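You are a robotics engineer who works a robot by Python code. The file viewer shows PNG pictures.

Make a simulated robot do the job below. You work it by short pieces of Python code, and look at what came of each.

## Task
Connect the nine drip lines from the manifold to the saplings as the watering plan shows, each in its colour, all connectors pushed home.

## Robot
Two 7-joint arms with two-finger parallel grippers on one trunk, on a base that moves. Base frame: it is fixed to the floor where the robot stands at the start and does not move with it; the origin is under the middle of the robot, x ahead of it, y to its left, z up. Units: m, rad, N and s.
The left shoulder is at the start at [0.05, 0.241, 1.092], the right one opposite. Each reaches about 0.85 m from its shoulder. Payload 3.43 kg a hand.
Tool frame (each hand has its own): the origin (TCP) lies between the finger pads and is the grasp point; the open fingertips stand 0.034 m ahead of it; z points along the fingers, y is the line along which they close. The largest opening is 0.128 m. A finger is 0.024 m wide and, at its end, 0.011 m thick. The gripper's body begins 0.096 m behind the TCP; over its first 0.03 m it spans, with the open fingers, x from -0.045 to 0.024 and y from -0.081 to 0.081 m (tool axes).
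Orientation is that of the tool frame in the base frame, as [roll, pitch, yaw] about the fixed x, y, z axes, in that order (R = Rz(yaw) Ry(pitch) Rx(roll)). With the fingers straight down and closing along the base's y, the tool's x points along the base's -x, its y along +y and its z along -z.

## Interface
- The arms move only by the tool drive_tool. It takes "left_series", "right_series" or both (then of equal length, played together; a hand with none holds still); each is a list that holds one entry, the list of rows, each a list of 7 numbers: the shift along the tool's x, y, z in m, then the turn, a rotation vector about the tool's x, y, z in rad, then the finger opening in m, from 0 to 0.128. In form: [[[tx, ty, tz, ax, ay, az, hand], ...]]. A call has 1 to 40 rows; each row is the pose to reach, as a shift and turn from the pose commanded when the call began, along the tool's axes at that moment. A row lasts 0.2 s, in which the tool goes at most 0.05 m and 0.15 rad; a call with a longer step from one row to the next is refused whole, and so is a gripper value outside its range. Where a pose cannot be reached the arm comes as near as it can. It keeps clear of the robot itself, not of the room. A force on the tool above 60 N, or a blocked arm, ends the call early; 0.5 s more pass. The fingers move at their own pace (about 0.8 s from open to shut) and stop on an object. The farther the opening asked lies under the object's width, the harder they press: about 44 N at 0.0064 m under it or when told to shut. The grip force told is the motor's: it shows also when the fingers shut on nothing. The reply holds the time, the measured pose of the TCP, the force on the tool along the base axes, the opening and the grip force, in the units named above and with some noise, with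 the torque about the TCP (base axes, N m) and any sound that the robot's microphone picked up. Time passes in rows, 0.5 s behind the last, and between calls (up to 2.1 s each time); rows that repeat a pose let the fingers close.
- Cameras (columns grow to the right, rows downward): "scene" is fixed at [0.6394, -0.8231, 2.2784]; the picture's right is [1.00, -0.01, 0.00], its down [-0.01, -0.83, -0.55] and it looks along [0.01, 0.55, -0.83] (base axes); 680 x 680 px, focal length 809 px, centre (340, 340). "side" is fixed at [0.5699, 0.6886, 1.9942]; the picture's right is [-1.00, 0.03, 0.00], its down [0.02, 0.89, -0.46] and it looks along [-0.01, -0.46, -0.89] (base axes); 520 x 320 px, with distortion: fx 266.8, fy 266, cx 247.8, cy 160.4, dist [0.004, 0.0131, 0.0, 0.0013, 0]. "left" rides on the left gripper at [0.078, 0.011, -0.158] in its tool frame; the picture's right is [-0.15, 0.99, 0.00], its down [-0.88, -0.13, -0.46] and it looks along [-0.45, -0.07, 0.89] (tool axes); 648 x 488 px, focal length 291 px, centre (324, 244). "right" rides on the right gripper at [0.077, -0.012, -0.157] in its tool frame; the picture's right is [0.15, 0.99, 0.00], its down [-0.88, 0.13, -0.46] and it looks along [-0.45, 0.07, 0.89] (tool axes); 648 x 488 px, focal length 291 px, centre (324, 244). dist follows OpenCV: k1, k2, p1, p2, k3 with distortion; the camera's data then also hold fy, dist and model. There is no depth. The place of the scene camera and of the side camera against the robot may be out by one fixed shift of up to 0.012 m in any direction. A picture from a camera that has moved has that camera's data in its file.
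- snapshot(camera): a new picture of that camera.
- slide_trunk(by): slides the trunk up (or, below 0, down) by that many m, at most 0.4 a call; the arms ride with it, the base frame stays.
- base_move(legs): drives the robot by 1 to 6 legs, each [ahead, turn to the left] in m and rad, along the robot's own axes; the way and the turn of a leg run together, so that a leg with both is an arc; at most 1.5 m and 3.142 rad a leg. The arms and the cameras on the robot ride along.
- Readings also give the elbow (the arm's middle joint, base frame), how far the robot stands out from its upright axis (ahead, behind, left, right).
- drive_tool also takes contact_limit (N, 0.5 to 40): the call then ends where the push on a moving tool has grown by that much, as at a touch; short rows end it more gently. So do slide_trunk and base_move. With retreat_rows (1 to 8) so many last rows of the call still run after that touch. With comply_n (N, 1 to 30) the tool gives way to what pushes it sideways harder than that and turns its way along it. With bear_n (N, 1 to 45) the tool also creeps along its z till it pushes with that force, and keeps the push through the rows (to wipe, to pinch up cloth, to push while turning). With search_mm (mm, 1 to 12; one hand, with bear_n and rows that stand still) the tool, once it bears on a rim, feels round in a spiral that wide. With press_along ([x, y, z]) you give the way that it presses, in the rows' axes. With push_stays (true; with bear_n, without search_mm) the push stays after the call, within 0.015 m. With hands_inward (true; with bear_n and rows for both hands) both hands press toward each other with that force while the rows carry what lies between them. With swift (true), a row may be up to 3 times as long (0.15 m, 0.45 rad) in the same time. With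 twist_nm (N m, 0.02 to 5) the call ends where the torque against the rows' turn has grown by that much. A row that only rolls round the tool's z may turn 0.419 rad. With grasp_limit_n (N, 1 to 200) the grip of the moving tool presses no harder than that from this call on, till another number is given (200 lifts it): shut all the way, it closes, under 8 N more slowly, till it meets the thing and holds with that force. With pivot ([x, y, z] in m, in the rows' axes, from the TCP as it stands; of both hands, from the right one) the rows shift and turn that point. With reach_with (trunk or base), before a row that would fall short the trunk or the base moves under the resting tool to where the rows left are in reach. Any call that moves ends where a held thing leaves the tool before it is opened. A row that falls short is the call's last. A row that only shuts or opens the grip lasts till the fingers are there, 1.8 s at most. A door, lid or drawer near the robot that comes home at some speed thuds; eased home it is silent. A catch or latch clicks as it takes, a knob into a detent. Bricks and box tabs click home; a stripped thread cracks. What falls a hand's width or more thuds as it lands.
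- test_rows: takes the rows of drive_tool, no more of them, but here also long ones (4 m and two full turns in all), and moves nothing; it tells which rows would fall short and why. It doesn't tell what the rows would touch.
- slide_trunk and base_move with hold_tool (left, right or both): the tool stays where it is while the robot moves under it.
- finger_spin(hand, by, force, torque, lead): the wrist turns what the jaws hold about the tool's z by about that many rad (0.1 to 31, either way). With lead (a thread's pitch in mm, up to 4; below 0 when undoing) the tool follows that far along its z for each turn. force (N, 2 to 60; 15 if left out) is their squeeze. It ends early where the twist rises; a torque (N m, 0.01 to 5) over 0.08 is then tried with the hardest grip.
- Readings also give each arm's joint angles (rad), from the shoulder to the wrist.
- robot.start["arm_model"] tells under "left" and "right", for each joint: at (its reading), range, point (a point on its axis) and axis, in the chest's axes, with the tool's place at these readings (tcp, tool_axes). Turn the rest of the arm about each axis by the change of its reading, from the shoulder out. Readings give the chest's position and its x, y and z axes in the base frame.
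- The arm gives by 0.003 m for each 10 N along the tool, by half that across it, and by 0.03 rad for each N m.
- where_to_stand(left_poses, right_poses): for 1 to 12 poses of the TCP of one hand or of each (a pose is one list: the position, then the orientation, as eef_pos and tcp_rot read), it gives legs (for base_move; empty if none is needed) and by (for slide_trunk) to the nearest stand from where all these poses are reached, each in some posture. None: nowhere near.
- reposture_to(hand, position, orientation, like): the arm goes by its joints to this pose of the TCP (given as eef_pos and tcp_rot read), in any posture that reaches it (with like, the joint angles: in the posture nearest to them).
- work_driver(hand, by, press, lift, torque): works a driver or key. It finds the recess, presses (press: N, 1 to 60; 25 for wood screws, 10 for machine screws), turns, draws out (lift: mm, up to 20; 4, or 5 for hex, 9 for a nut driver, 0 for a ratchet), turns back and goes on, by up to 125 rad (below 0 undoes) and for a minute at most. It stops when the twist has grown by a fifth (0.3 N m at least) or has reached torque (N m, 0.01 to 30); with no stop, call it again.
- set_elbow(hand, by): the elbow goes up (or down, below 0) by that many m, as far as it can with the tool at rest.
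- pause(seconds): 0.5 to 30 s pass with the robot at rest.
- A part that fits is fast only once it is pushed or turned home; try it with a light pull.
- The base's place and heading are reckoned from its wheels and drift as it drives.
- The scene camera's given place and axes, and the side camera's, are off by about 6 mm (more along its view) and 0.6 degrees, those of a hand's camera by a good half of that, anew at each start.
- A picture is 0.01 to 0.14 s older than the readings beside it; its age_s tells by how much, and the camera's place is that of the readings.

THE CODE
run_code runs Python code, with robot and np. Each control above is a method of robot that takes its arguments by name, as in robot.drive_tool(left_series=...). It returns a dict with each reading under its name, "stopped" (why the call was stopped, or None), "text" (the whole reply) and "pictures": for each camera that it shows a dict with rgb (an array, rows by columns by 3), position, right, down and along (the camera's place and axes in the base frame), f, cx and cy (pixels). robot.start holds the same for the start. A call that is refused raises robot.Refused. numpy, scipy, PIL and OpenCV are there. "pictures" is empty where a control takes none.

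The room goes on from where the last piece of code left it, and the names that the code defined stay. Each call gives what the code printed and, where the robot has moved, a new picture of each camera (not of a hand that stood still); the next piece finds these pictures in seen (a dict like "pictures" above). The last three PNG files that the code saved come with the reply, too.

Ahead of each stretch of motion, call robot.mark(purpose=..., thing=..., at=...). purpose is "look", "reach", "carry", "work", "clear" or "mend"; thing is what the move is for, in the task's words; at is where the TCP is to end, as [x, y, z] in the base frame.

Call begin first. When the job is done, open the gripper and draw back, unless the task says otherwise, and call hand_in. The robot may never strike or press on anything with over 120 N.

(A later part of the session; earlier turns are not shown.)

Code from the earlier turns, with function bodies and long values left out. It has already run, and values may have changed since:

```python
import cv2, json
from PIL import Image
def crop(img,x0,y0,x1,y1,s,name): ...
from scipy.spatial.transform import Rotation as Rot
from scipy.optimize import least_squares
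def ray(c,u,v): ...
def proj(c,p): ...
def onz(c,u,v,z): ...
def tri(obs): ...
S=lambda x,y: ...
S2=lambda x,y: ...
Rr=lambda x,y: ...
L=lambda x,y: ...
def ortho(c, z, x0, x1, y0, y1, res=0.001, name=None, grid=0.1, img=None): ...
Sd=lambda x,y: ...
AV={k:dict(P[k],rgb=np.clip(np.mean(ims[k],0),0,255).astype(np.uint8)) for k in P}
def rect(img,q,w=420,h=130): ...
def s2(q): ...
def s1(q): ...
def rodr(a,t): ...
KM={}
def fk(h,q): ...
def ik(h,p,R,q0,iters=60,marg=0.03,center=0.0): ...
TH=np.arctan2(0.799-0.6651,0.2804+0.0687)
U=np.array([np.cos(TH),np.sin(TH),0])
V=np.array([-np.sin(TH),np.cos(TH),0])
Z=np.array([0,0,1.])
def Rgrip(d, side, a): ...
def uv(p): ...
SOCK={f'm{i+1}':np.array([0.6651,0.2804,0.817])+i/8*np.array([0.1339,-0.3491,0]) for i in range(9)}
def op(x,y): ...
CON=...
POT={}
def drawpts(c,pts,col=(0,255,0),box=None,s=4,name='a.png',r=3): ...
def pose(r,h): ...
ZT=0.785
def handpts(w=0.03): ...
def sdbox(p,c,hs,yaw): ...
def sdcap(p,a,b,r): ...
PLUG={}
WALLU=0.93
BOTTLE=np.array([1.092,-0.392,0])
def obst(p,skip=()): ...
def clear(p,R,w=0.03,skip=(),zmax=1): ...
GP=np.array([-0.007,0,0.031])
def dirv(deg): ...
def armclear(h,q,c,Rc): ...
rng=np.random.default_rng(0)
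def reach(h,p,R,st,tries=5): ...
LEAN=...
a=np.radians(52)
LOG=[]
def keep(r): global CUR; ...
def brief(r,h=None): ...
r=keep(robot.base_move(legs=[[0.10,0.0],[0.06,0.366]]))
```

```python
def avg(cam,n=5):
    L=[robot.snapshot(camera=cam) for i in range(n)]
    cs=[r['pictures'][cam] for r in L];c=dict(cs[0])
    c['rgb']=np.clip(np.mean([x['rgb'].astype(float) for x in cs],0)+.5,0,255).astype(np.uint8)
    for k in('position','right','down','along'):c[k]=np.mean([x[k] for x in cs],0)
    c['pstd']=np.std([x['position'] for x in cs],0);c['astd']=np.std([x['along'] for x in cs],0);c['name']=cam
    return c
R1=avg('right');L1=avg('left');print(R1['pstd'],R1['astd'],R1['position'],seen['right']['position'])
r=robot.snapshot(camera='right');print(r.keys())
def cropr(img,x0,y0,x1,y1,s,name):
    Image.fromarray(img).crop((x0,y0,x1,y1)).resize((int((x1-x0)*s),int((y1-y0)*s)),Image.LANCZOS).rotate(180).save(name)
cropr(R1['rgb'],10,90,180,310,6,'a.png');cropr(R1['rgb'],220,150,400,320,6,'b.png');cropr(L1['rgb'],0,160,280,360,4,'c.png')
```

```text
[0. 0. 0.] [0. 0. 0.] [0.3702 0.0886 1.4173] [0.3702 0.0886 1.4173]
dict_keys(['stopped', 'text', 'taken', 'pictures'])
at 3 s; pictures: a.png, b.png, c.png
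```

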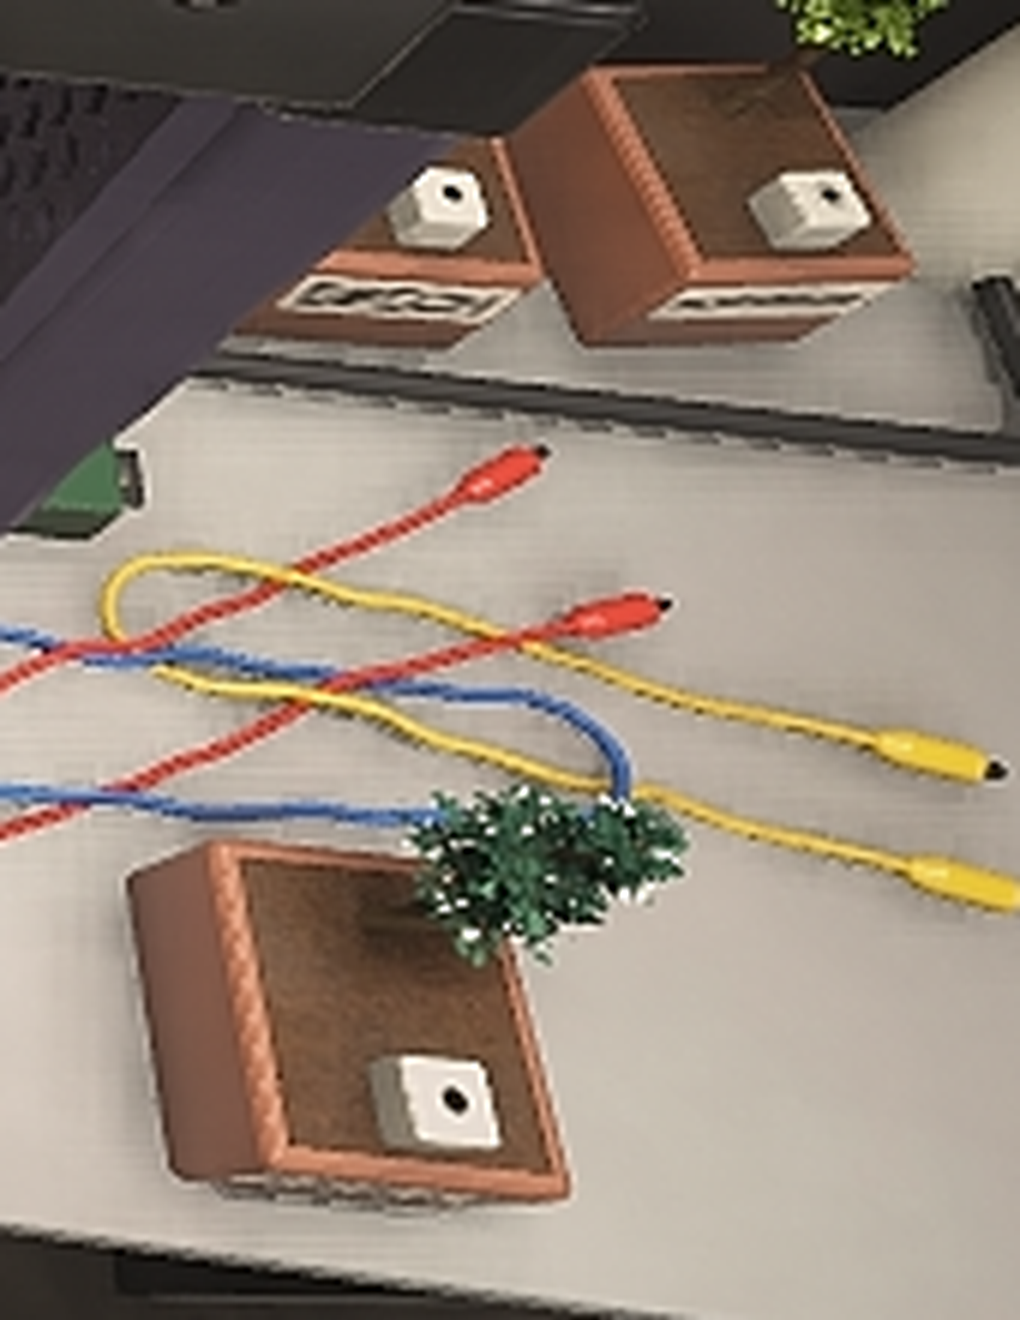

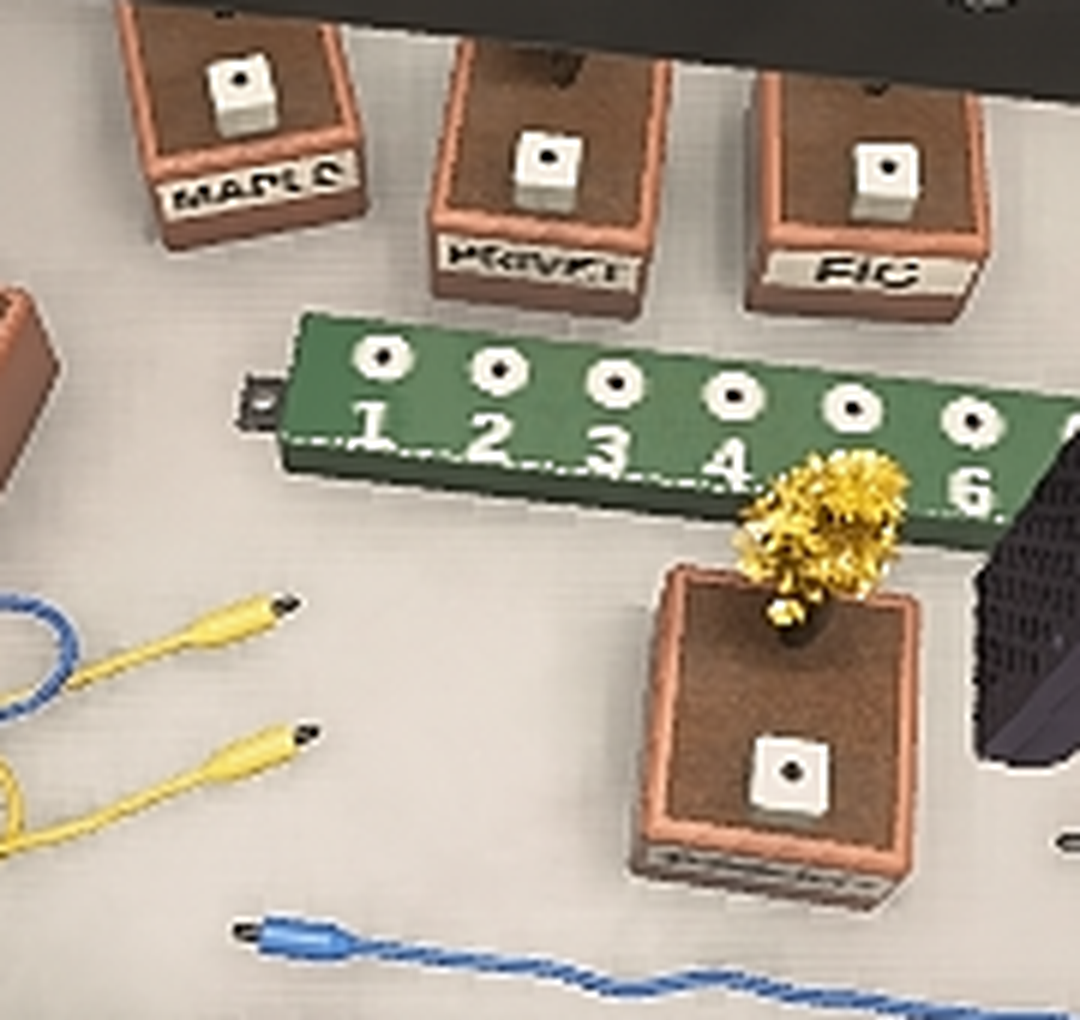

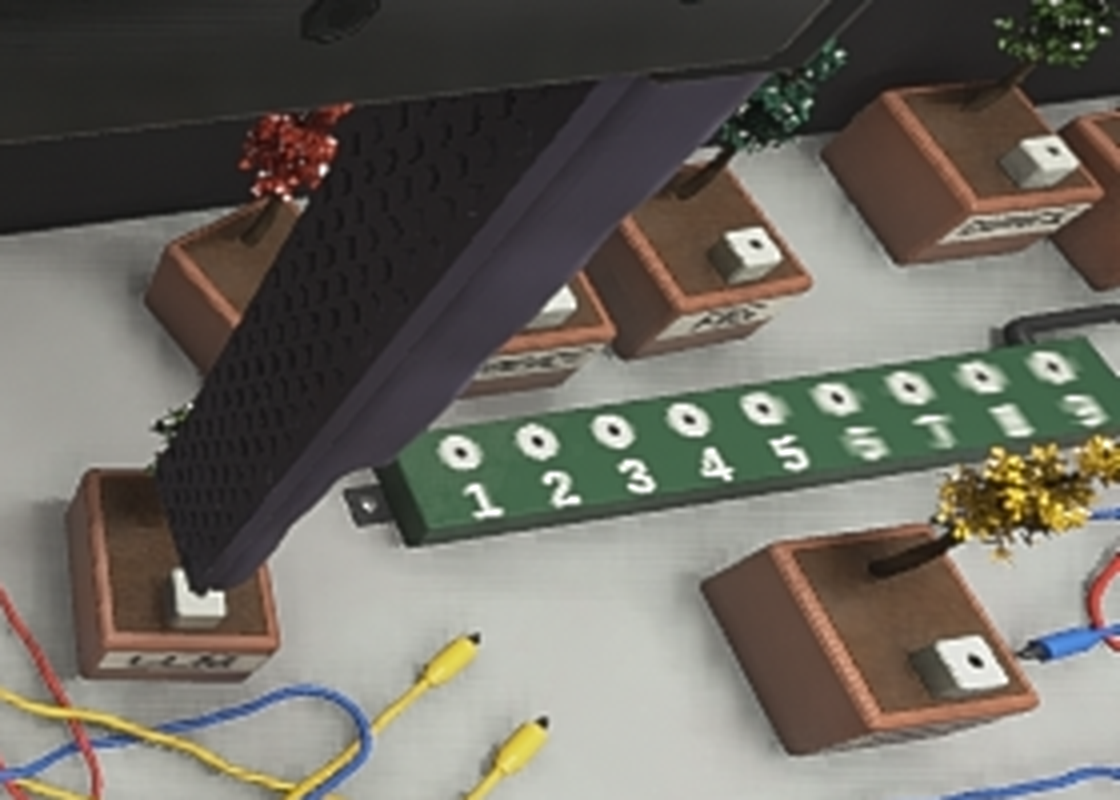

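```python
ren={'r1':'quince','r2':'beech','r3':'hornbeam','fr':'holly'}
SOCK={ren.get(k,k):v for k,v in SOCK.items()};POT={ren.get(k,k):v for k,v in POT.items()}
def patch(c,p,half=0.02,res=0.0004):
    g=np.arange(-round(half/res),round(half/res)+1)*res
    X,Y=np.meshgrid(g,g,indexing='ij')
    W=np.stack([p[0]+X,p[1]+Y,np.full_like(X,p[2])],-1)
    q=proj(c,W).astype(np.float32)
    return cv2.remap(c['rgb'],q[...,0],q[...,1],cv2.INTER_CUBIC),g
def findhole(c,p,rad=0.009,thr=0.7):
    if (p-c['position'])@c['along']<0.05: return None
    u,v=proj(c,p)
    if not(6<u<c['rgb'].shape[1]-6 and 6<v<c['rgb'].shape[0]-6): return None
    res=0.0004;im,g=patch(c,p,rad+0.008,res);gr=im.astype(np.float32).min(2)
    t=np.arange(-20,21)*res;rr=np.hypot(*np.meshgrid(t,t))
    T=cv2.GaussianBlur((rr>0.0032).astype(np.float32),(0,0),2.0);mask=(rr<0.008).astype(np.float32)
    m=cv2.matchTemplate(gr,T,cv2.TM_CCOEFF_NORMED,mask=mask);m[~np.isfinite(m)]=0
    i,j=np.unravel_index(m.argmax(),m.shape)
    if m[i,j]<thr or i in(0,m.shape[0]-1) or j in(0,m.shape[1]-1): return None
    sub=gr[i:i+41,j:j+41]
    ring=sub[(rr>0.0055)&(rr<0.008)]
    if np.percentile(ring,10)<95: return None
    di=0.5*(m[i-1,j]-m[i+1,j])/(m[i-1,j]-2*m[i,j]+m[i+1,j]);dj=0.5*(m[i,j-1]-m[i,j+1])/(m[i,j-1]-2*m[i,j]+m[i,j+1])
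    w=p+np.array([g[i+20]+di*res,g[j+20]+dj*res,0])
    return proj(c,w),m[i,j]
CAL={k:np.zeros(6) for k in('left','right','scene','side')}
STAND={0:np.zeros(3),1:np.zeros(3)};STANDC={0:np.zeros(3),1:np.array([.157,.006,0])};ST=1
def st_T(s,par=None):
    # readings frame of stand s -> world
    x=STAND[s] if par is None else par;R=Rot.from_euler('z',x[2]).as_matrix();c=STANDC[s]
    return R,c-R@c+np.r_[x[:2],0]
def corr(c,cal=None,stp=None,vp=None):
    n=c['name'];x=CAL[n] if cal is None else cal
    R=np.stack([c['right'],c['down'],c['along']],1);u_,_,vt=np.linalg.svd(R);R=u_@vt
    p=c['position']+R@x[:3];R=R@Rot.from_rotvec(x[3:]).as_matrix()
    if n in('left','right'):
        Rs,ts=st_T(c['st'],stp);p=Rs@p+ts;R=Rs@R
        if vp is not None: p=p+vp[:3];R=Rot.from_rotvec(vp[3:]).as_matrix()@R
    return dict(c,position=p,right=R[:,0],down=R[:,1],along=R[:,2])
VIEWS=[]
def addview(c,name,st=None,rad=0.009,skip=()):
    c=dict(c,name=name,st=ST if st is None else st);cc=corr(c);det={}
    for k,p in SOCK.items():
        if k in PLUG or k in skip: continue
        f=findhole(cc,p,rad)
        if f: det[k]=f[0]
    c['det']=det;c['vp']=np.zeros(6);VIEWS.append(c)
    print(name,len(det),{k:tuple(np.round(v-proj(cc,SOCK[k]),1).tolist()) for k,v in det.items()})
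    return c
for n in('scene','left','right'): addview(AV[n],n,0,0.012)
addview(R1,'right',1,0.012);addview(L1,'left',1,0.012)
def camrel(r,h):
    p,R=pose(r,h);c=r['pictures'][h] if r['pictures'] else seen[h]
    return R.T@(c['position']-p),R.T@c['along'],R.T@c['right']
for h in('left','right'):print(h,camrel(robot.start,h),camrel(CUR,h))
```

```text
scene 18 {'m1': (-0.1, 0.7), 'm2': (-0.2, 0.5), 'm3': (-0.3, 0.3), 'm4': (-0.2, 0.2), 'm5': (-0.3, 0.0), 'm6': (-0.2, -0.1), 'm7': (-0.2, -0.2), 'm8': (-0.3, -0.3), 'm9': (-0.4, -0.5), 'elm': (0.0, 0.5), 'ginkgo': (0.2, -0.4), 'maple': (-0.7, 0.4), 'privet': (-0.3, -0.4), 'fig': (-0.4, -0.4), 'quince': (-0.5, -0.5), 'beech': (-0.3, -0.4), 'hornbeam': (-0.3, -0.4), 'holly': (1.0, -1.1)}
left 9 {'m1': (-0.9, -1.2), 'm2': (-0.9, -1.1), 'm3': (-1.0, -1.2), 'm4': (-1.0, -1.0), 'elm': (-0.7, -1.9), 'ginkgo': (-2.3, -1.0), 'maple': (-0.5, -0.8), 'privet': (-0.4, -0.4), 'holly': (-1.5, -0.5)}
right 6 {'m1': (0.3, 0.5), 'm2': (0.4, 0.5), 'm3': (0.5, 0.6), 'm4': (0.7, 0.7), 'elm': (-0.0, 0.6), 'ginkgo': (0.7, 1.5)}
right 13 {'m1': (1.3, -0.5), 'm2': (1.4, -0.3), 'm3': (1.5, -0.1), 'm4': (1.6, 0.2), 'm5': (1.8, 0.5), 'm6': (1.9, 0.8), 'ginkgo': (1.2, 1.2), 'maple': (2.0, -0.8), 'privet': (2.4, 0.4), 'fig': (2.5, 0.5), 'beech': (2.6, 2.0), 'hornbeam': (2.9, 2.5), 'holly': (2.5, 4.5)}
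left 12 {'m1': (-0.6, -3.0), 'm2': (-0.6, -2.9), 'm3': (-0.6, -2.8), 'm4': (-0.5, -2.7), 'm5': (-0.3, -2.6), 'm6': (-0.3, -2.5), 'm7': (-0.1, -2.5), 'm8': (0.2, -2.3), 'm9': (0.4, -2.3), 'ginkgo': (-2.5, -3.2), 'fig': (-0.0, -2.0), 'quince': (0.3, -2.0)}
left (array([ 0.0774,  0.0127, -0.1586]), array([-0.4504, -0.0659,  0.8904]), array([-0.1465,  0.9892, -0.001 ])) (array([ 0.0775,  0.0115, -0.1591]), array([-0.4506, -0.0636,  0.8904]), array([-0.1445,  0.9896, -0.0024]))
right (array([ 0.0754, -0.0116, -0.1598]), array([-0.4495,  0.0658,  0.8909]), array([ 0.1438,  0.9897, -0.0007])) (array([ 0.0772, -0.013 , -0.1583]), array([-0.4519,  0.0671,  0.8896]), array([ 0.1466,  0.9892, -0.0002]))
at 3 s; pictures: none, as the robot has not moved
```

```python
from scipy.sparse import lil_matrix
POTS=list(POT.keys())
VPS=np.array([.0006]*3+[.0015]*3)
EXTRA=[]   # (view, name, uv) of further fixed points
XP={}
def bundle(verbose=True):
    cams=['left','right','scene'];sts=[s for s in STAND if s!=0];hv=[v for v in VIEWS if v['name']!='scene' and v['det']]
    xs=list(XP)
    x0=np.r_[np.concatenate([CAL[c] for c in cams]),np.concatenate([STAND[s] for s in sts]),SOCK['m1'],(SOCK['m9']-SOCK['m1'])[:2],np.concatenate([SOCK[k][:2] for k in POTS]),SOCK['fig'][2]]
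    x0=np.r_[x0,np.concatenate([XP[k] for k in xs]) if xs else []]
    n0=len(x0);x0=np.r_[x0,np.concatenate([v['vp'] for v in hv])]
    def un(x):
        cal={c:x[6*i:6*i+6] for i,c in enumerate(cams)};o=18
        st={s:x[o+3*i:o+3*i+3] for i,s in enumerate(sts)};st[0]=np.zeros(3);o+=3*len(sts)
        so={f'm{i+1}':x[o:o+3]+i/8*np.r_[x[o+3:o+5],0] for i in range(9)};o+=5
        so.update({k:np.r_[x[o+2*i:o+2*i+2],x[o+18]] for i,k in enumerate(POTS)});o+=19
        so.update({k:x[o+3*i:o+3*i+3] for i,k in enumerate(xs)})
        return cal,st,so
    hi={id(v):i for i,v in enumerate(hv)}
    def f(x):
        cal,st,so=un(x);res=[]
        for c in cams:res.append(cal[c]/np.array([.004]*3+[.006]*3)/(2 if c=='scene' else 1))
        for s in sts:res.append(st[s]/np.array([.02,.02,.03]))
        for v in VIEWS:
            if not v['det']:continue
            vp=None
            if id(v) in hi:
                vp=x[n0+6*hi[id(v)]:][:6];res.append(vp/VPS)
                # turn about the camera itself
            cc=corr(v,cal[v['name']],st[v['st']],vp);ks=list(v['det'])
            res.append(((proj(cc,np.array([so[k] for k in ks]))-np.array([v['det'][k] for k in ks]))/0.25).ravel())
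        for fn in TOOLOBS: res.append(fn(cal))
        return np.concatenate(res)
    s=least_squares(f,x0,loss='soft_l1',f_scale=2.5,x_scale=0.001,max_nfev=30)
    cal,st,so=un(s.x);CAL.update(cal);STAND.update(st)
    for k in so: (XP if k in XP else SOCK)[k]=so[k]
    for i,v in enumerate(hv):v['vp']=s.x[n0+6*i:][:6]
    cov=np.linalg.inv(s.jac.T@s.jac);sd=np.sqrt(np.diag(cov));cs,ss,sos=un(sd)
    if verbose:
        print('rms',np.sqrt(np.mean(s.fun**2)).round(2))
        for c in cams:print(c,CAL[c]*1000,'+-',(cs[c]*1000).round(1))
        for k in sts:print('stand',k,STAND[k]*1000,(ss[k]*1000).round(1))
        print('m1',SOCK['m1'],sos['m1'],'m9',SOCK['m9'],'potz',SOCK['fig'][2])
        print('vp',(np.std([v['vp'] for v in hv],0)*1000).round(2))
TOOLOBS=[]
bundle()
for k in POTS:print(k,SOCK[k])
```

```text
rms 0.29
left [ 0.8992  0.3649  5.5466 -4.6256 -5.0111 -4.2442] +- [3.4 3.1 3.5 2.6 2.7 3.4]
right [-0.0918 -0.358  -6.9943  0.1723  1.5213  1.2191] +- [2.9 3.  3.6 2.8 2.6 3.4]
scene [ 1.0025  1.7876  2.6409  4.5025 -2.5782 -4.3855] +- [5.7 5.6 7.1 2.7 3.  3.8]
stand 1 [ 0.5553  1.4734 -4.871 ] [1.8 2.1 2.4]
m1 [0.6605 0.2804 0.825 ] [0.0039 0.0034 0.0053] m9 [ 0.7952 -0.0643  0.825 ] potz 0.8754082992052917
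vp [0.09 0.05 0.18 0.97 0.58 0.1 ]
elm [0.5223 0.4325 0.8754]
maple [0.719  0.3772 0.8754]
privet [0.7439 0.2526 0.8754]
fig [0.8026 0.1356 0.8754]
ginkgo [0.5646 0.0717 0.8754]
quince [ 0.916  -0.0504  0.8754]
beech [ 0.9237 -0.1695  0.8754]
hornbeam [ 0.9904 -0.2933  0.8754]
holly [ 0.5952 -0.2267  0.8754]
at 3 s; pictures: none, as the robot has not moved
```

```python
from scipy.spatial.transform import Slerp
from scipy.interpolate import PchipInterpolator
from scipy.ndimage import gaussian_filter1d
ZT=0.792
for k in POT:
    d=np.array([-0.004,0.003,0.008]);POT[k]['c']+=d;POT[k]['tree']+=d;POT[k]['top']+=0.008
CMD={};WID={'left':0.128,'right':0.128}
def wpose(h,r=None):
    p,R=pose(r or CUR,h);Rs,ts=st_T(ST);return Rs@p+ts,Rs@R
def cmd(h): return CMD.get(h) or wpose(h)
def densify(wps,smooth=0.35,n=60):
    # wps: list of (p,R,w); corners are rounded
    Pp=[];Q=[];Wd=[]
    L=[max(np.linalg.norm(b[0]-a[0])/0.05,Rot.from_matrix(b[1]@a[1].T).magnitude()/0.15,0.3) for a,b in zip(wps,wps[1:])]
    t=np.r_[0,np.cumsum(L)];s=np.linspace(0,t[-1],int(t[-1]*20)+2)
    Pp=np.stack([np.interp(s,t,[w[0][i] for w in wps]) for i in range(3)],1)
    q=Slerp(t,Rot.from_matrix([w[1] for w in wps]))(s).as_quat()
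    for i in range(1,len(q)):
        if q[i]@q[i-1]<0:q[i]*=-1
    Wd=np.interp(s,t,[w[2] for w in wps])
    if smooth and len(wps)>2:
        X=np.hstack([Pp,q]);k=min(len(X)-1,int(smooth*20*4))
        Xe=np.vstack([2*X[0]-X[k:0:-1],X,2*X[-1]-X[-2:-k-2:-1]]);X=gaussian_filter1d(Xe,smooth*20,axis=0)[k:k+len(X)]
        X[0]=np.r_[Pp[0],q[0]];X[-1]=np.r_[Pp[-1],q[-1]];Pp,q=X[:,:3],X[:,3:]
    return Pp,Rot.from_quat(q),Wd
def timed(Pp,Q,Wd,vmax=0.04,wmax=0.135,n=None):
    c=np.maximum(np.linalg.norm(np.diff(Pp,axis=0),axis=1)/vmax,(Q[1:]*Q[:-1].inv()).magnitude()/wmax)+1e-9
    s=np.r_[0,np.cumsum(c)];N=n or max(2,int(np.ceil(s[-1]+1.4)))
    sp=np.ones(N);
    if N>=4: sp[0]=0.45;sp[-1]=0.35;sp[-2]=0.8
    g=np.cumsum(sp)/sp.sum()*s[-1];g[-1]=s[-1]
    P2=np.stack([np.interp(g,s,Pp[:,i]) for i in range(3)],1)
    return [(P2[i],R,w) for i,(R,w) in enumerate(zip(Slerp(s,Q)(np.minimum(g,s[-1])).as_matrix(),np.interp(g,s,Wd)))]
def plan(h,wps,vmax=0.04,wmax=0.135,smooth=0.6,start=None,n=None):
    p0,R0=start or cmd(h)
    return timed(*densify([(p0,R0,WID[h])]+list(wps),smooth),vmax,wmax,n)
def torows(h,path,start=None):
    p0,R0=start or cmd(h)
    return [[*map(float,R0.T@(p-p0)),*map(float,Rot.from_matrix(R0.T@R).as_rotvec()),float(np.clip(w,0,0.128))] for p,R,w in path]
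def chest():
    Rs,ts=st_T(ST);return Rs@np.array(CUR['chest position'])+ts,Rs@np.array(CUR['chest axes']).T
def check(h,path,test=True,zmax=1,skip=()):
    cl=[clear(p,R,max(w,0.012),skip,zmax) for p,R,w in path];i=int(np.argmin([c[0] for c in cl]))
    print(len(path),'rows; least clearance %.3f %s at row %d; last %.3f %s'%(*cl[i],i,*cl[-1]))
    c,Rc=chest();q=np.array(CUR[h+'_joint angles']);worst=0;ac=1
    for p,R,w in path:
        q,e=ik(h,Rc.T@(p-c),Rc.T@R,q,center=0.05,iters=25);worst=max(worst,e);ac=min(ac,armclear(h,q,c,Rc))
    print('my ik err %.4f armclear %.3f q'%(worst,ac),q.round(2))
    if test: print(robot.test_rows(**{h+'_series':[torows(h,path)[:40]]})['text'])
def go(h,path,**kw):
    rows=torows(h,path)
    r=keep(robot.drive_tool(**{h+'_series':[rows]},**kw))
    WID[h]=path[-1][2]
    p,R=wpose(h)
    err=np.linalg.norm(p-path[-1][0]);er=Rot.from_matrix(R@path[-1][1].T).magnitude()
    if r['stopped'] or err>0.006 or er>0.03 or any(k in kw for k in('bear_n','comply_n')): CMD.pop(h,None)
    else: CMD[h]=(path[-1][0].copy(),path[-1][1].copy())
    std=('time_s','left_','right_','trunk travel','robot x','stands out','chest')
    ex=[l for l in r['text'].split('\n') if not l.startswith(std)]
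    print(h,'t',r['time_s'],'uvz',uv(p),'err',((p-path[-1][0])*1000).round(1),round(er,3),'F',r[h+'_contact_force'],'w',r[h+'_gripper_width'],'gf',r[h+'_finger_force'],'q',r[h+'_joint angles'],'cz',r['chest position'][2],'stopped',r['stopped'],ex)
    return r
cs=corr(dict(AV['scene'],name='scene'));cr=corr(dict(R1,st=1))
t=onz(cr,220+232/6*-1+180,320-933/6,ZT+0.006);print('BL2 tip',uv(t),uv(onz(cs,*S(353,681)[1:],ZT+0.006)))
t=onz(cs,*S(353,681)[1:],ZT+0.006);d=dirv(87)
a=np.radians(47);Rp=Rgrip(d,Z,a);pp=t-d*0.03-Rp@GP
path=plan('right',[(pp+Z*0.065-d*0.01,Rp,0.032)])
check('right',path)
```

```text
BL2 tip [0.4933 0.0467 0.798 ] [0.494  0.0454 0.798 ]
15 rows; least clearance 0.010 tree_ginkgo at row 14; last 0.010 tree_ginkgo
my ik err 0.0000 armclear 0.075 q [ 1.79  0.67 -1.97  2.23 -1.58  0.44 -0.01]
every row is in reach
at 3 s; pictures: scene, side
```

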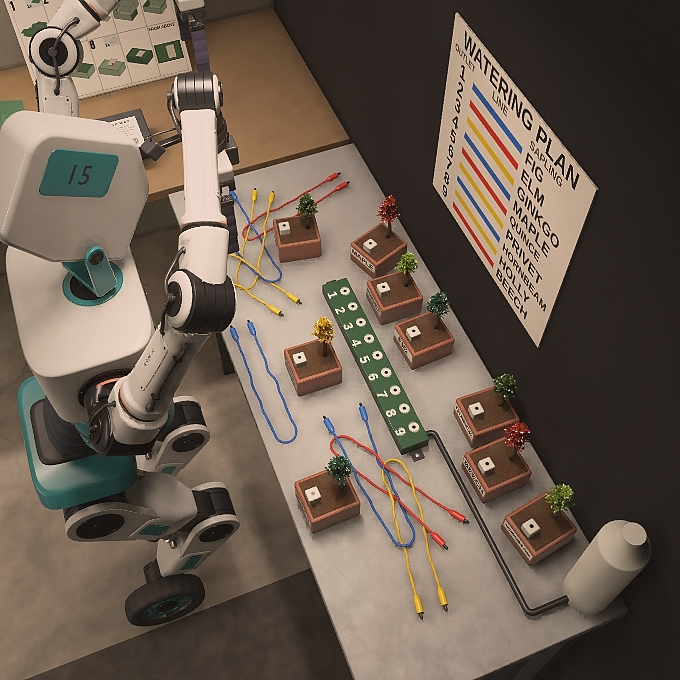

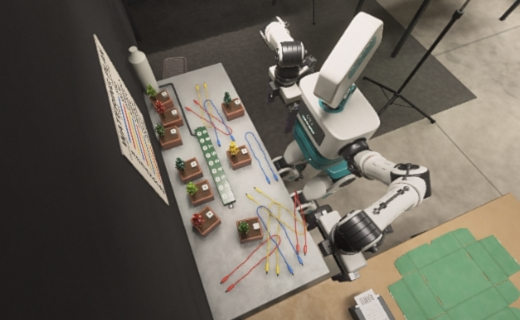

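```python
robot.mark(purpose='reach',thing='blue drip line, first connector',at=pp.tolist())
path=plan('right',[(pp+Z*0.06-d*0.005-U*0.012,Rp,0.032)])
check('right',path,test=False)
r=go('right',path)
R2=addview(avg('right',3),'right')
crop(R2['rgb'],240,120,420,280,6,'a.png')
```

```text
15 rows; least clearance 0.021 tree_ginkgo at row 13; last 0.022 tree_ginkgo
my ik err 0.0000 armclear 0.079 q [ 1.8   0.65 -1.99  2.26 -1.7   0.42  0.11]
right t 6.0 uvz [ 0.4797 -0.0072  0.8838] err [ 0.3  0.3 -0.5] 0.004 F [0.1, 0.2, 0.4] w 0.0317 gf 0.1 q [2.19, 0.394, -2.41, 2.258, -0.805, -0.021, -0.585] cz 1.0935 stopped None ["right joints allow a turn about the tool's z of: [5.934, -4.363]"]
right 4 {'m1': (2.9, -5.0), 'm2': (3.5, -4.7), 'm3': (4.1, -4.2), 'm4': (5.0, -3.5)}
at 6 s; pictures: scene, right, side, a.png
```

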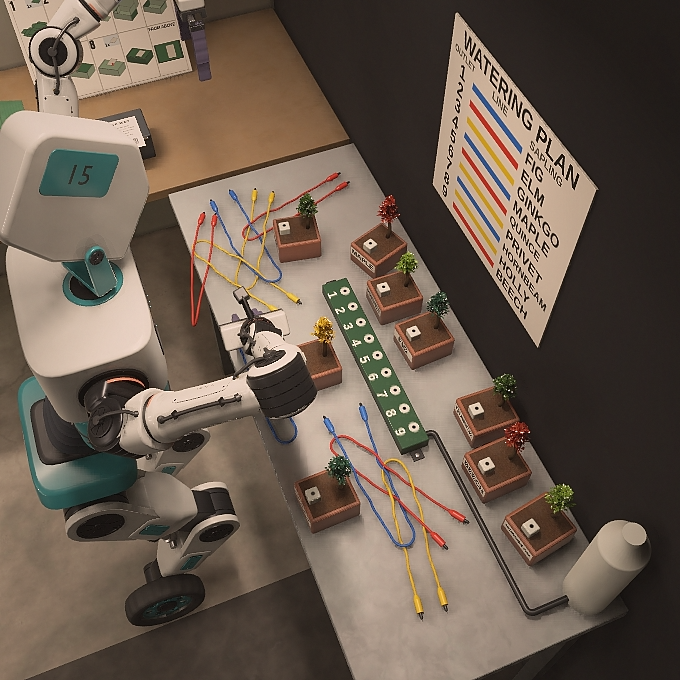

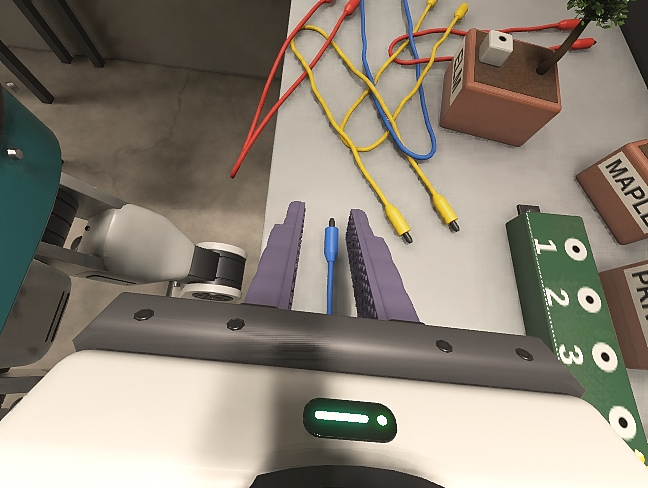

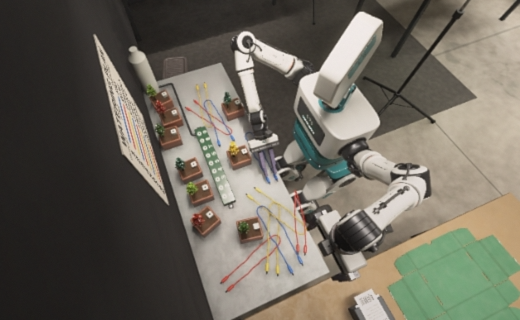

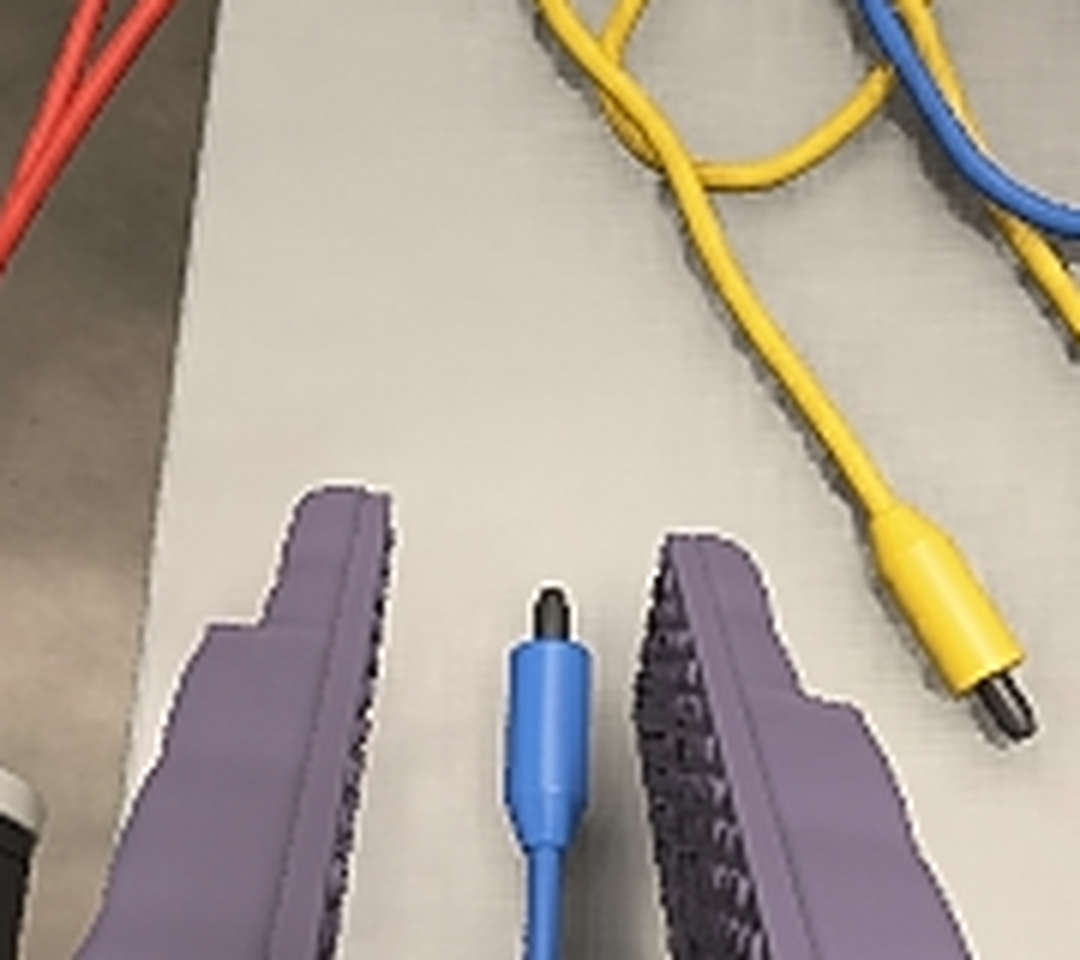

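```python
f=findhole(corr(R2),SOCK['elm'],0.015,0.6);print(f)
if f: R2['det']['elm']=f[0]
bundle()
def like(rgb,col):
    x=rgb.astype(np.float32);R_,G,B=x[...,0],x[...,1],x[...,2];m=x.max(-1)+15
    if col=='b': s=(B-R_)/m;lo,hi=0.0,0.42
    if col=='r': s=(R_-np.maximum(G,B))/m;lo,hi=0.15,0.55
    if col=='y': s=(np.minimum(R_,G*1.15)-B)/m;lo,hi=0.2,0.52
    return np.clip((s-lo)/(hi-lo),0,1)
DIM=dict(r=0.006,lb=0.023,lc=0.009,rh=0.0025,lt=0.010,rt=0.0026)
def rings(f,d,prof,n=20):
    e1=np.cross(d,[0.3,0.2,0.9]);e1/=np.linalg.norm(e1);e2=np.cross(d,e1);t=np.linspace(0,2*np.pi,n,endpoint=False)
    return np.concatenate([f+d*s+r*(np.outer(np.cos(t),e1)+np.outer(np.sin(t),e2)) for s,r in prof])
def hulls(c,f,d,D=None):
    D=D or DIM
    parts=[[(0,D['r']),(-D['lb'],D['r']),(-D['lb']-D['lc'],D['rh']*1.15)],[(-D['lb']-D['lc'],D['rh']),(-D['lb']-D['lc']-0.012,D['rh'])],[(0,D['rt']),(D['lt']-0.003,D['rt']),(D['lt'],D['rt']*0.45)]]
    return [cv2.convexHull(proj(c,rings(f,d,p)).astype(np.float32))[:,0] for p in parts]
def render(c,f,d,box,D=None,ss=6):
    x0,y0,x1,y1=box;H=hulls(c,f,d,D);m=np.zeros(((y1-y0)*ss,(x1-x0)*ss),np.uint8);t=m.copy()
    cv=lambda h:np.round(((h-[x0,y0]+0.5)*ss-0.5)*16).astype(np.int32)
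    for h in H[:2]:cv2.fillConvexPoly(m,cv(h),255,cv2.LINE_AA,4)
    cv2.fillConvexPoly(t,cv(H[2]),255,cv2.LINE_AA,4)
    rs=lambda a:cv2.GaussianBlur(cv2.resize(a,(x1-x0,y1-y0),interpolation=cv2.INTER_AREA).astype(np.float32)/255,(0,0),0.7)
    return rs(m),rs(t)
def fitcon(cams,col,par2pose,x0,step,prior=None,show=None,dims=False,grid=None,masks=None):
    x0=np.array(x0,float);step=np.array(step,float);x=x0.copy()
    def prep(x,mar):
        f,d=par2pose(x)[:2];out=[]
        for i,c in enumerate(cams):
            pts=np.concatenate(hulls(c,f,d));px=c['f']/np.linalg.norm(f-c['position']);mm=int(mar*px+3)
            h_,w_=c['rgb'].shape[:2]
            box=(max(0,int(pts[:,0].min())-mm),max(0,int(pts[:,1].min())-mm),min(w_,int(pts[:,0].max())+mm),min(h_,int(pts[:,1].max())+mm))
            Lk=cv2.GaussianBlur(like(c['rgb'][box[1]:box[3],box[0]:box[2]],col),(0,0),0.5)
            m,_=render(c,f,d,box);wt=cv2.dilate((m>0.3).astype(np.uint8),np.ones((2*mm-1,2*mm-1),np.uint8)).astype(np.float32)
            # leave out the hose's far part
            yy,xx=np.mgrid[box[1]:box[3],box[0]:box[2]];a_=proj(c,f-d*(DIM['lb']+DIM['lc']+0.008));b_=proj(c,f)
            wt*=((xx-a_[0])*(b_[0]-a_[0])+(yy-a_[1])*(b_[1]-a_[1]))>0
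            if masks and masks[i] is not None: wt*=masks[i][box[1]:box[3],box[0]:box[2]]
            out.append((c,box,Lk,wt))
        return out
    def res(x,pr):
        o=par2pose(x);f,d=o[:2];D=o[2] if len(o)>2 else None
        r=[((render(c,f,d,box,D)[0]-Lk)*wt).ravel() for c,box,Lk,wt in pr]
        if prior is not None:r.append((x-x0)/np.array(prior))
        return np.concatenate(r)
    if grid is not None:
        pr=prep(x,0.012);cand=[x+np.array(g) for g in grid];x=min(cand,key=lambda y:np.sum(res(y,pr)**2))
    for mar in(0.005,0.002):
        pr=prep(x,mar)
        for it in range(8):
            r0=res(x,pr);J=np.stack([(res(x+s*e,pr)-res(x-s*e,pr))/(2*s) for s,e in zip(step,np.eye(len(x)))],1)
            dx=-np.linalg.lstsq(J*step,r0,rcond=1e-3)[0];n=np.abs(dx).max()
            if n>6:dx*=6/n
            x=x+dx*step
            if n<0.1:break
    r0=res(x,pr);o=par2pose(x);f,d=o[:2];D=o[2] if len(o)>2 else None
    if show:
        tiles=[]
        for c,box,Lk,wt in pr:
            cx,cy=(box[0]+box[2])//2,(box[1]+box[3])//2;hw=max(box[2]-box[0],box[3]-box[1])//2+12;s=400/(2*hw)
            o_=np.array(Image.fromarray(c['rgb']).crop((cx-hw,cy-hw,cx+hw,cy+hw)).resize((400,400),Image.LANCZOS))
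            for h in hulls(c,f,d,D):cv2.polylines(o_,[np.round(((h-[cx-hw,cy-hw]+.5)*s-.5)*16).astype(np.int32)],True,(0,255,0),1,cv2.LINE_AA,4)
            tiles.append(o_)
        Image.fromarray(np.hstack(tiles)).save(show)
    return x,f,d,float(np.sum(r0**2)/sum(render(c,f,d,box,D)[0].sum() for c,box,_,_ in pr))
def dvec(yaw,pitch=0): return np.cos(pitch)*(np.cos(yaw)*U+np.sin(yaw)*V)+np.sin(pitch)*Z
c2=corr(R2);cs=corr(VIEWS[0]);c1=corr(VIEWS[3]);cl0=corr(VIEWS[1]);cl1=corr(VIEWS[4])
f0=onz(c2,240+551/6-.5,120+645/6-.5,ZT+0.006)
x,f,d,e=fitcon([c2,cs,c1,cl0,cl1],'b',lambda x:(x[:3],dvec(x[3])),np.r_[f0,np.radians(87)],[3e-4]*3+[.02],show='a.png');print(uv(f),np.degrees(x[3]),e)
zz=f[2]
x,f,d,e=fitcon([c2],'b',lambda x:(np.r_[x[:2],zz],dvec(x[2]),dict(DIM,r=x[3],lb=x[4],lc=x[5],rh=x[6])),np.r_[f[:2],x[3],.006,.023,.009,.0025],[3e-4]*2+[.02,1e-4,5e-4,5e-4,1e-4],show='b.png');print(uv(f),x,e)
f0=onz(c2,240+990/6-.5,120+675/6-.5,zz)
x,f,d,e=fitcon([c2,cs,c1,cl1],'y',lambda x:(x[:3],dvec(x[3])),np.r_[f0,np.radians(-59)],[3e-4]*3+[.02],show='c.png');print(uv(f),np.degrees(x[3]),e)
```

```text
(array([502.1   ,  38.2137]), np.float32(0.95698327))
rms 0.32
left [-0.5851  1.8455  5.3532 -5.13   -6.1203 -3.4789] +- [2.2 2.  3.2 2.5 2.5 3.1]
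right [ 0.8728  2.7812 -7.6186  2.6834  0.4676  2.7156] +- [1.5 1.2 3.3 1.9 2.2 3.2]
scene [-0.0953  0.9565  7.9049  5.1994 -2.5585 -2.8048] +- [5.3 4.5 5.7 2.5 2.9 3.4]
stand 1 [ 0.2212  0.98   -6.1026] [1.5 1.6 2.2]
m1 [0.6597 0.2791 0.8297] [0.0025 0.0021 0.0033] m9 [ 0.793  -0.0641  0.8297] potz 0.8797178877447123
vp [0.09 0.05 0.17 0.95 0.61 0.45]
[0.4928 0.0331 0.8078] 90.94621163038526 0.019108781591057777
[0.4929 0.0332 0.8078] [0.4483 0.2076 1.5893 0.0063 0.0244 0.0086 0.0027] 0.0044372971169650555
[0.5642 0.0372 0.8049] -59.26009965863438 0.04271284490823746
at 6 s; pictures: a.png, b.png, c.png
```

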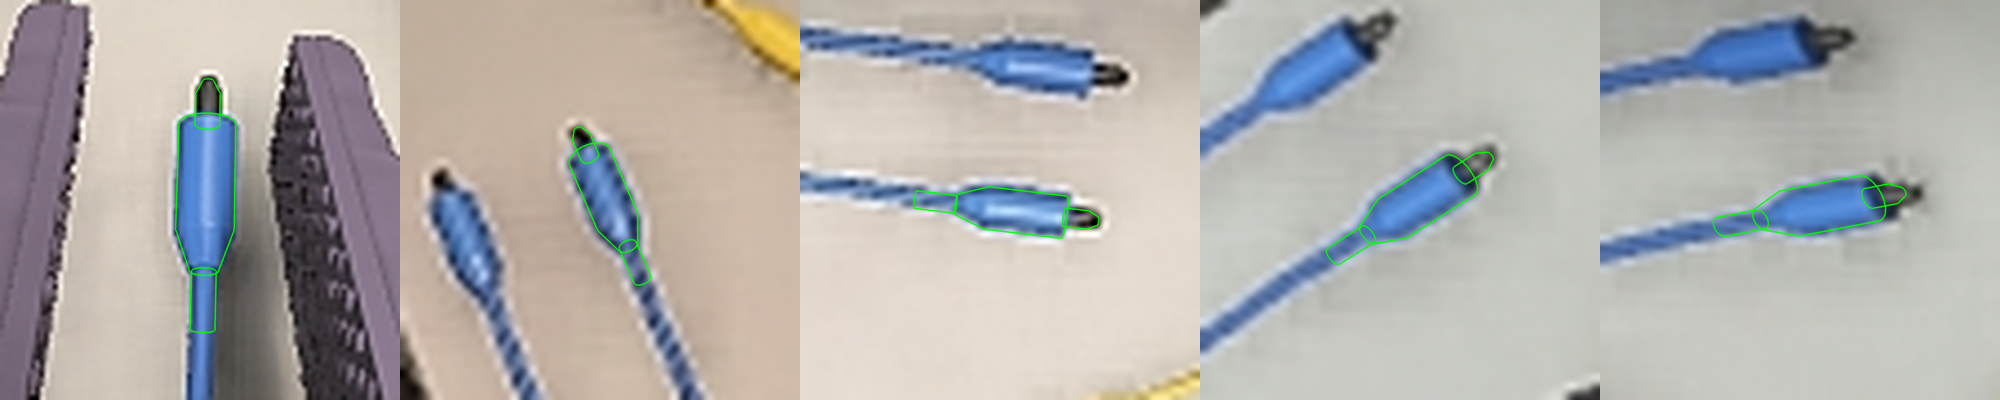

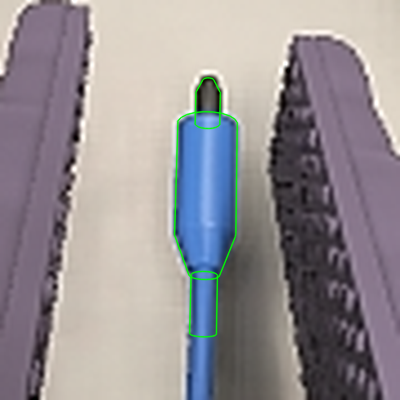

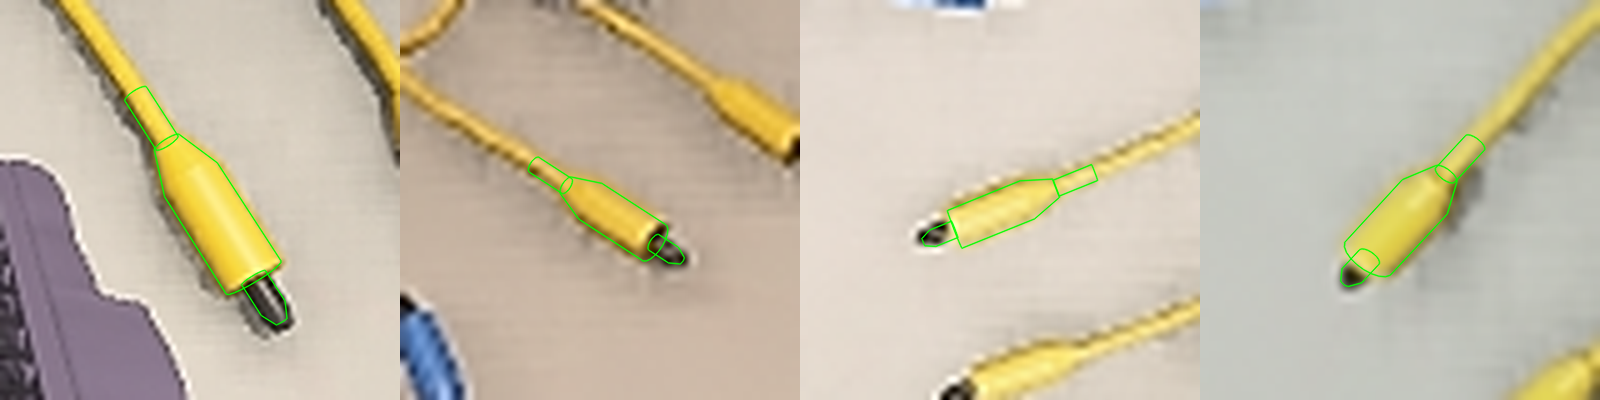

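```python
DIM.update(lb=0.024,lc=0.008,lt=0.011)
ZT=0.800
for k in POT:
    d_=np.array([-0.001,0,0.004]);POT[k]['c']+=d_;POT[k]['tree']+=d_;POT[k]['top']+=0.004
WALLU=0.925
x,f,d,e=fitcon([c2],'b',lambda x:(np.r_[x[:2],ZT+0.0065],dvec(x[2])),np.r_[0.4483,0.2076,1.589],[3e-4]*2+[.02]);print(uv(f),np.degrees(x[2]),e)
LOWC=np.array([-0.012,0,0.034])
def grasp_pose(f,d,a,back=None,low=0.0053,side=Z):
    R=Rgrip(d,side,a);up=R@np.array([np.sin(a),0,-np.cos(a)])
    back=0.024*np.cos(a)+0.003 if back is None else back
    return f-d*back-up*low-R@LOWC,R
pg,Rg=grasp_pose(f,d,a)
path=plan('right',[(pg+Z*0.025,Rg,0.03),(pg+Z*0.005,Rg,0.03)],vmax=0.02)
check('right',path,test=False,zmax=-0.03)
r=go('right',path)
path=[(pg+Z*(0.005-0.001*i),Rg,0.03) for i in range(1,11)]
r=go('right',path,contact_limit=2.5)
p,R=wpose('right');print('corner z',(p+R@LOWC)[2],r['right_ft_torque'])
R3=addview(avg('right',3),'right')
crop(R3['rgb'],260,130,400,270,6,'a.png')
```

```text
[0.493  0.0336 0.8065] 91.0845223232689 0.015641704201698303
4 rows; least clearance 0.004 tree_ginkgo at row 2; last 0.004 tree_ginkgo
my ik err 0.0000 armclear 0.039 q [ 1.96  0.42 -2.35  2.12 -0.93  0.07 -0.66]
right t 7.3 uvz [ 0.4944 -0.002   0.8378] err [ 0.5  0.7 -0.4] 0.004 F [0.8, -0.2, 0.8] w 0.0305 gf 0.0 q [1.96, 0.422, -2.349, 2.115, -0.899, 0.07, -0.691] cz 1.0935 stopped None ["right joints allow a turn about the tool's z of: [5.934, -2.793]"]
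right t 9.8 uvz [ 0.4945 -0.0026  0.8311] err [0.8 0.2 2.9] 0.003 F [-0.9, 0.0, -0.1] w 0.0305 gf 0.0 q [1.95, 0.415, -2.358, 2.112, -0.904, 0.056, -0.695] cz 1.0935 stopped stopped in row 10 (right hand): the force on the tool changed by as much as was asked; the commanded pose now lies on the row's line, as far along as the tool got ["right joints allow a turn about the tool's z of: [5.934, -2.793]", "stopped in row 10 (right hand): the force on the tool changed by as much as was asked; the commanded pose now lies on the row's line, as far along as the tool got"]
corner z 0.7991475668145607 [0.01, 0.02, 0.05]
right 1 {'m1': (1.7, 1.4)}
at 10 s; pictures: scene, right, side, a.png
```

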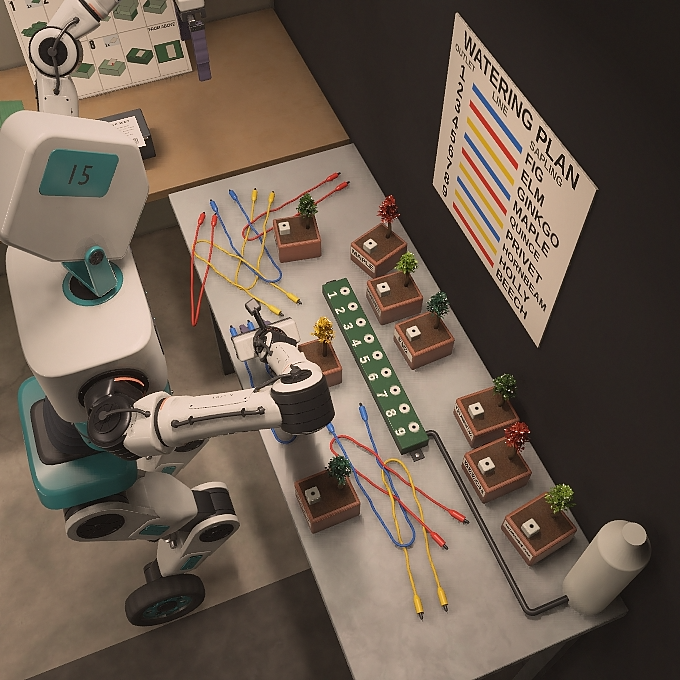

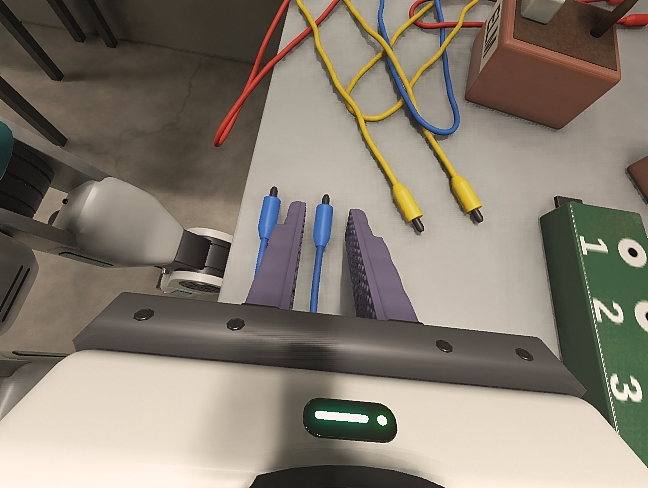

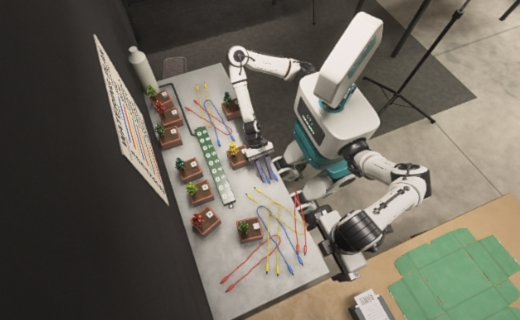

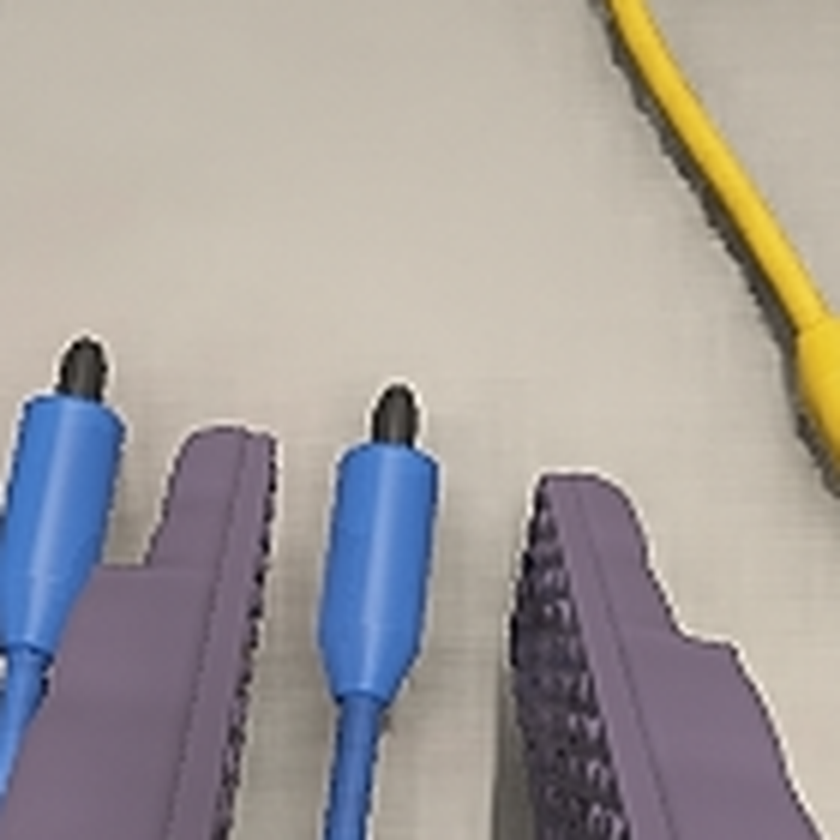

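```python
def camR(c):
    R=np.stack([c['right'],c['down'],c['along']],1);u_,_,vt=np.linalg.svd(R);return u_@vt
def mount(h):
    ps=[];Rs=[]
    for r in [robot.start]+LOG:
        if h in r['pictures']:
            p,R=pose(r,h);c=r['pictures'][h];ps.append(R.T@(c['position']-p));Rs.append(R.T@camR(c))
    print(np.array(ps))
    return np.mean(ps,0),Rot.from_matrix(Rs).mean().as_matrix()
MT={h:mount(h) for h in('left','right')};print(MT)
print([list(r['pictures']) for r in LOG])
def toolcam(h,rgb=None,cal=None):
    p,R=MT[h];x=CAL[h] if cal is None else cal
    p=p+R@x[:3];R=R@Rot.from_rotvec(x[3:]).as_matrix()
    return dict(position=p,right=R[:,0],down=R[:,1],along=R[:,2],f=291.,cx=324.,cy=244.,rgb=rgb)
def fpts(w): return [np.array([x,s*w/2,z]) for s in(-1,1) for x,z in((.012,.034),(-.012,.034),(.012,0),(-.012,0),(.012,-.04))]
a1=drawpts(toolcam('right',R3['rgb']),fpts(0.03),box=(270,180,390,280),s=8,name=None,r=2)
a2=drawpts(toolcam('right',R1['rgb']),fpts(0.128),box=(190,170,470,290),s=5,name='b.png',r=2)
Image.fromarray(a1).save('a.png')
a2=drawpts(toolcam('left',L1['rgb']),fpts(0.128),box=(190,160,470,280),s=5,name='c.png',r=2)
```

```text
[[ 0.0774  0.0127 -0.1586]]
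[[ 0.0754 -0.0116 -0.1598]]
{'left': (array([ 0.0774,  0.0127, -0.1586]), array([[-0.1465, -0.8807, -0.4504],
       [ 0.9892, -0.1309, -0.0658],
       [-0.001 , -0.4552,  0.8904]])), 'right': (array([ 0.0754, -0.0116, -0.1598]), array([[ 0.1438, -0.8816, -0.4495],
       [ 0.9896,  0.1278,  0.0659],
       [-0.0006, -0.4543,  0.8908]]))}
[[], [], [], []]
at 10 s; pictures: b.png, a.png, c.png
```

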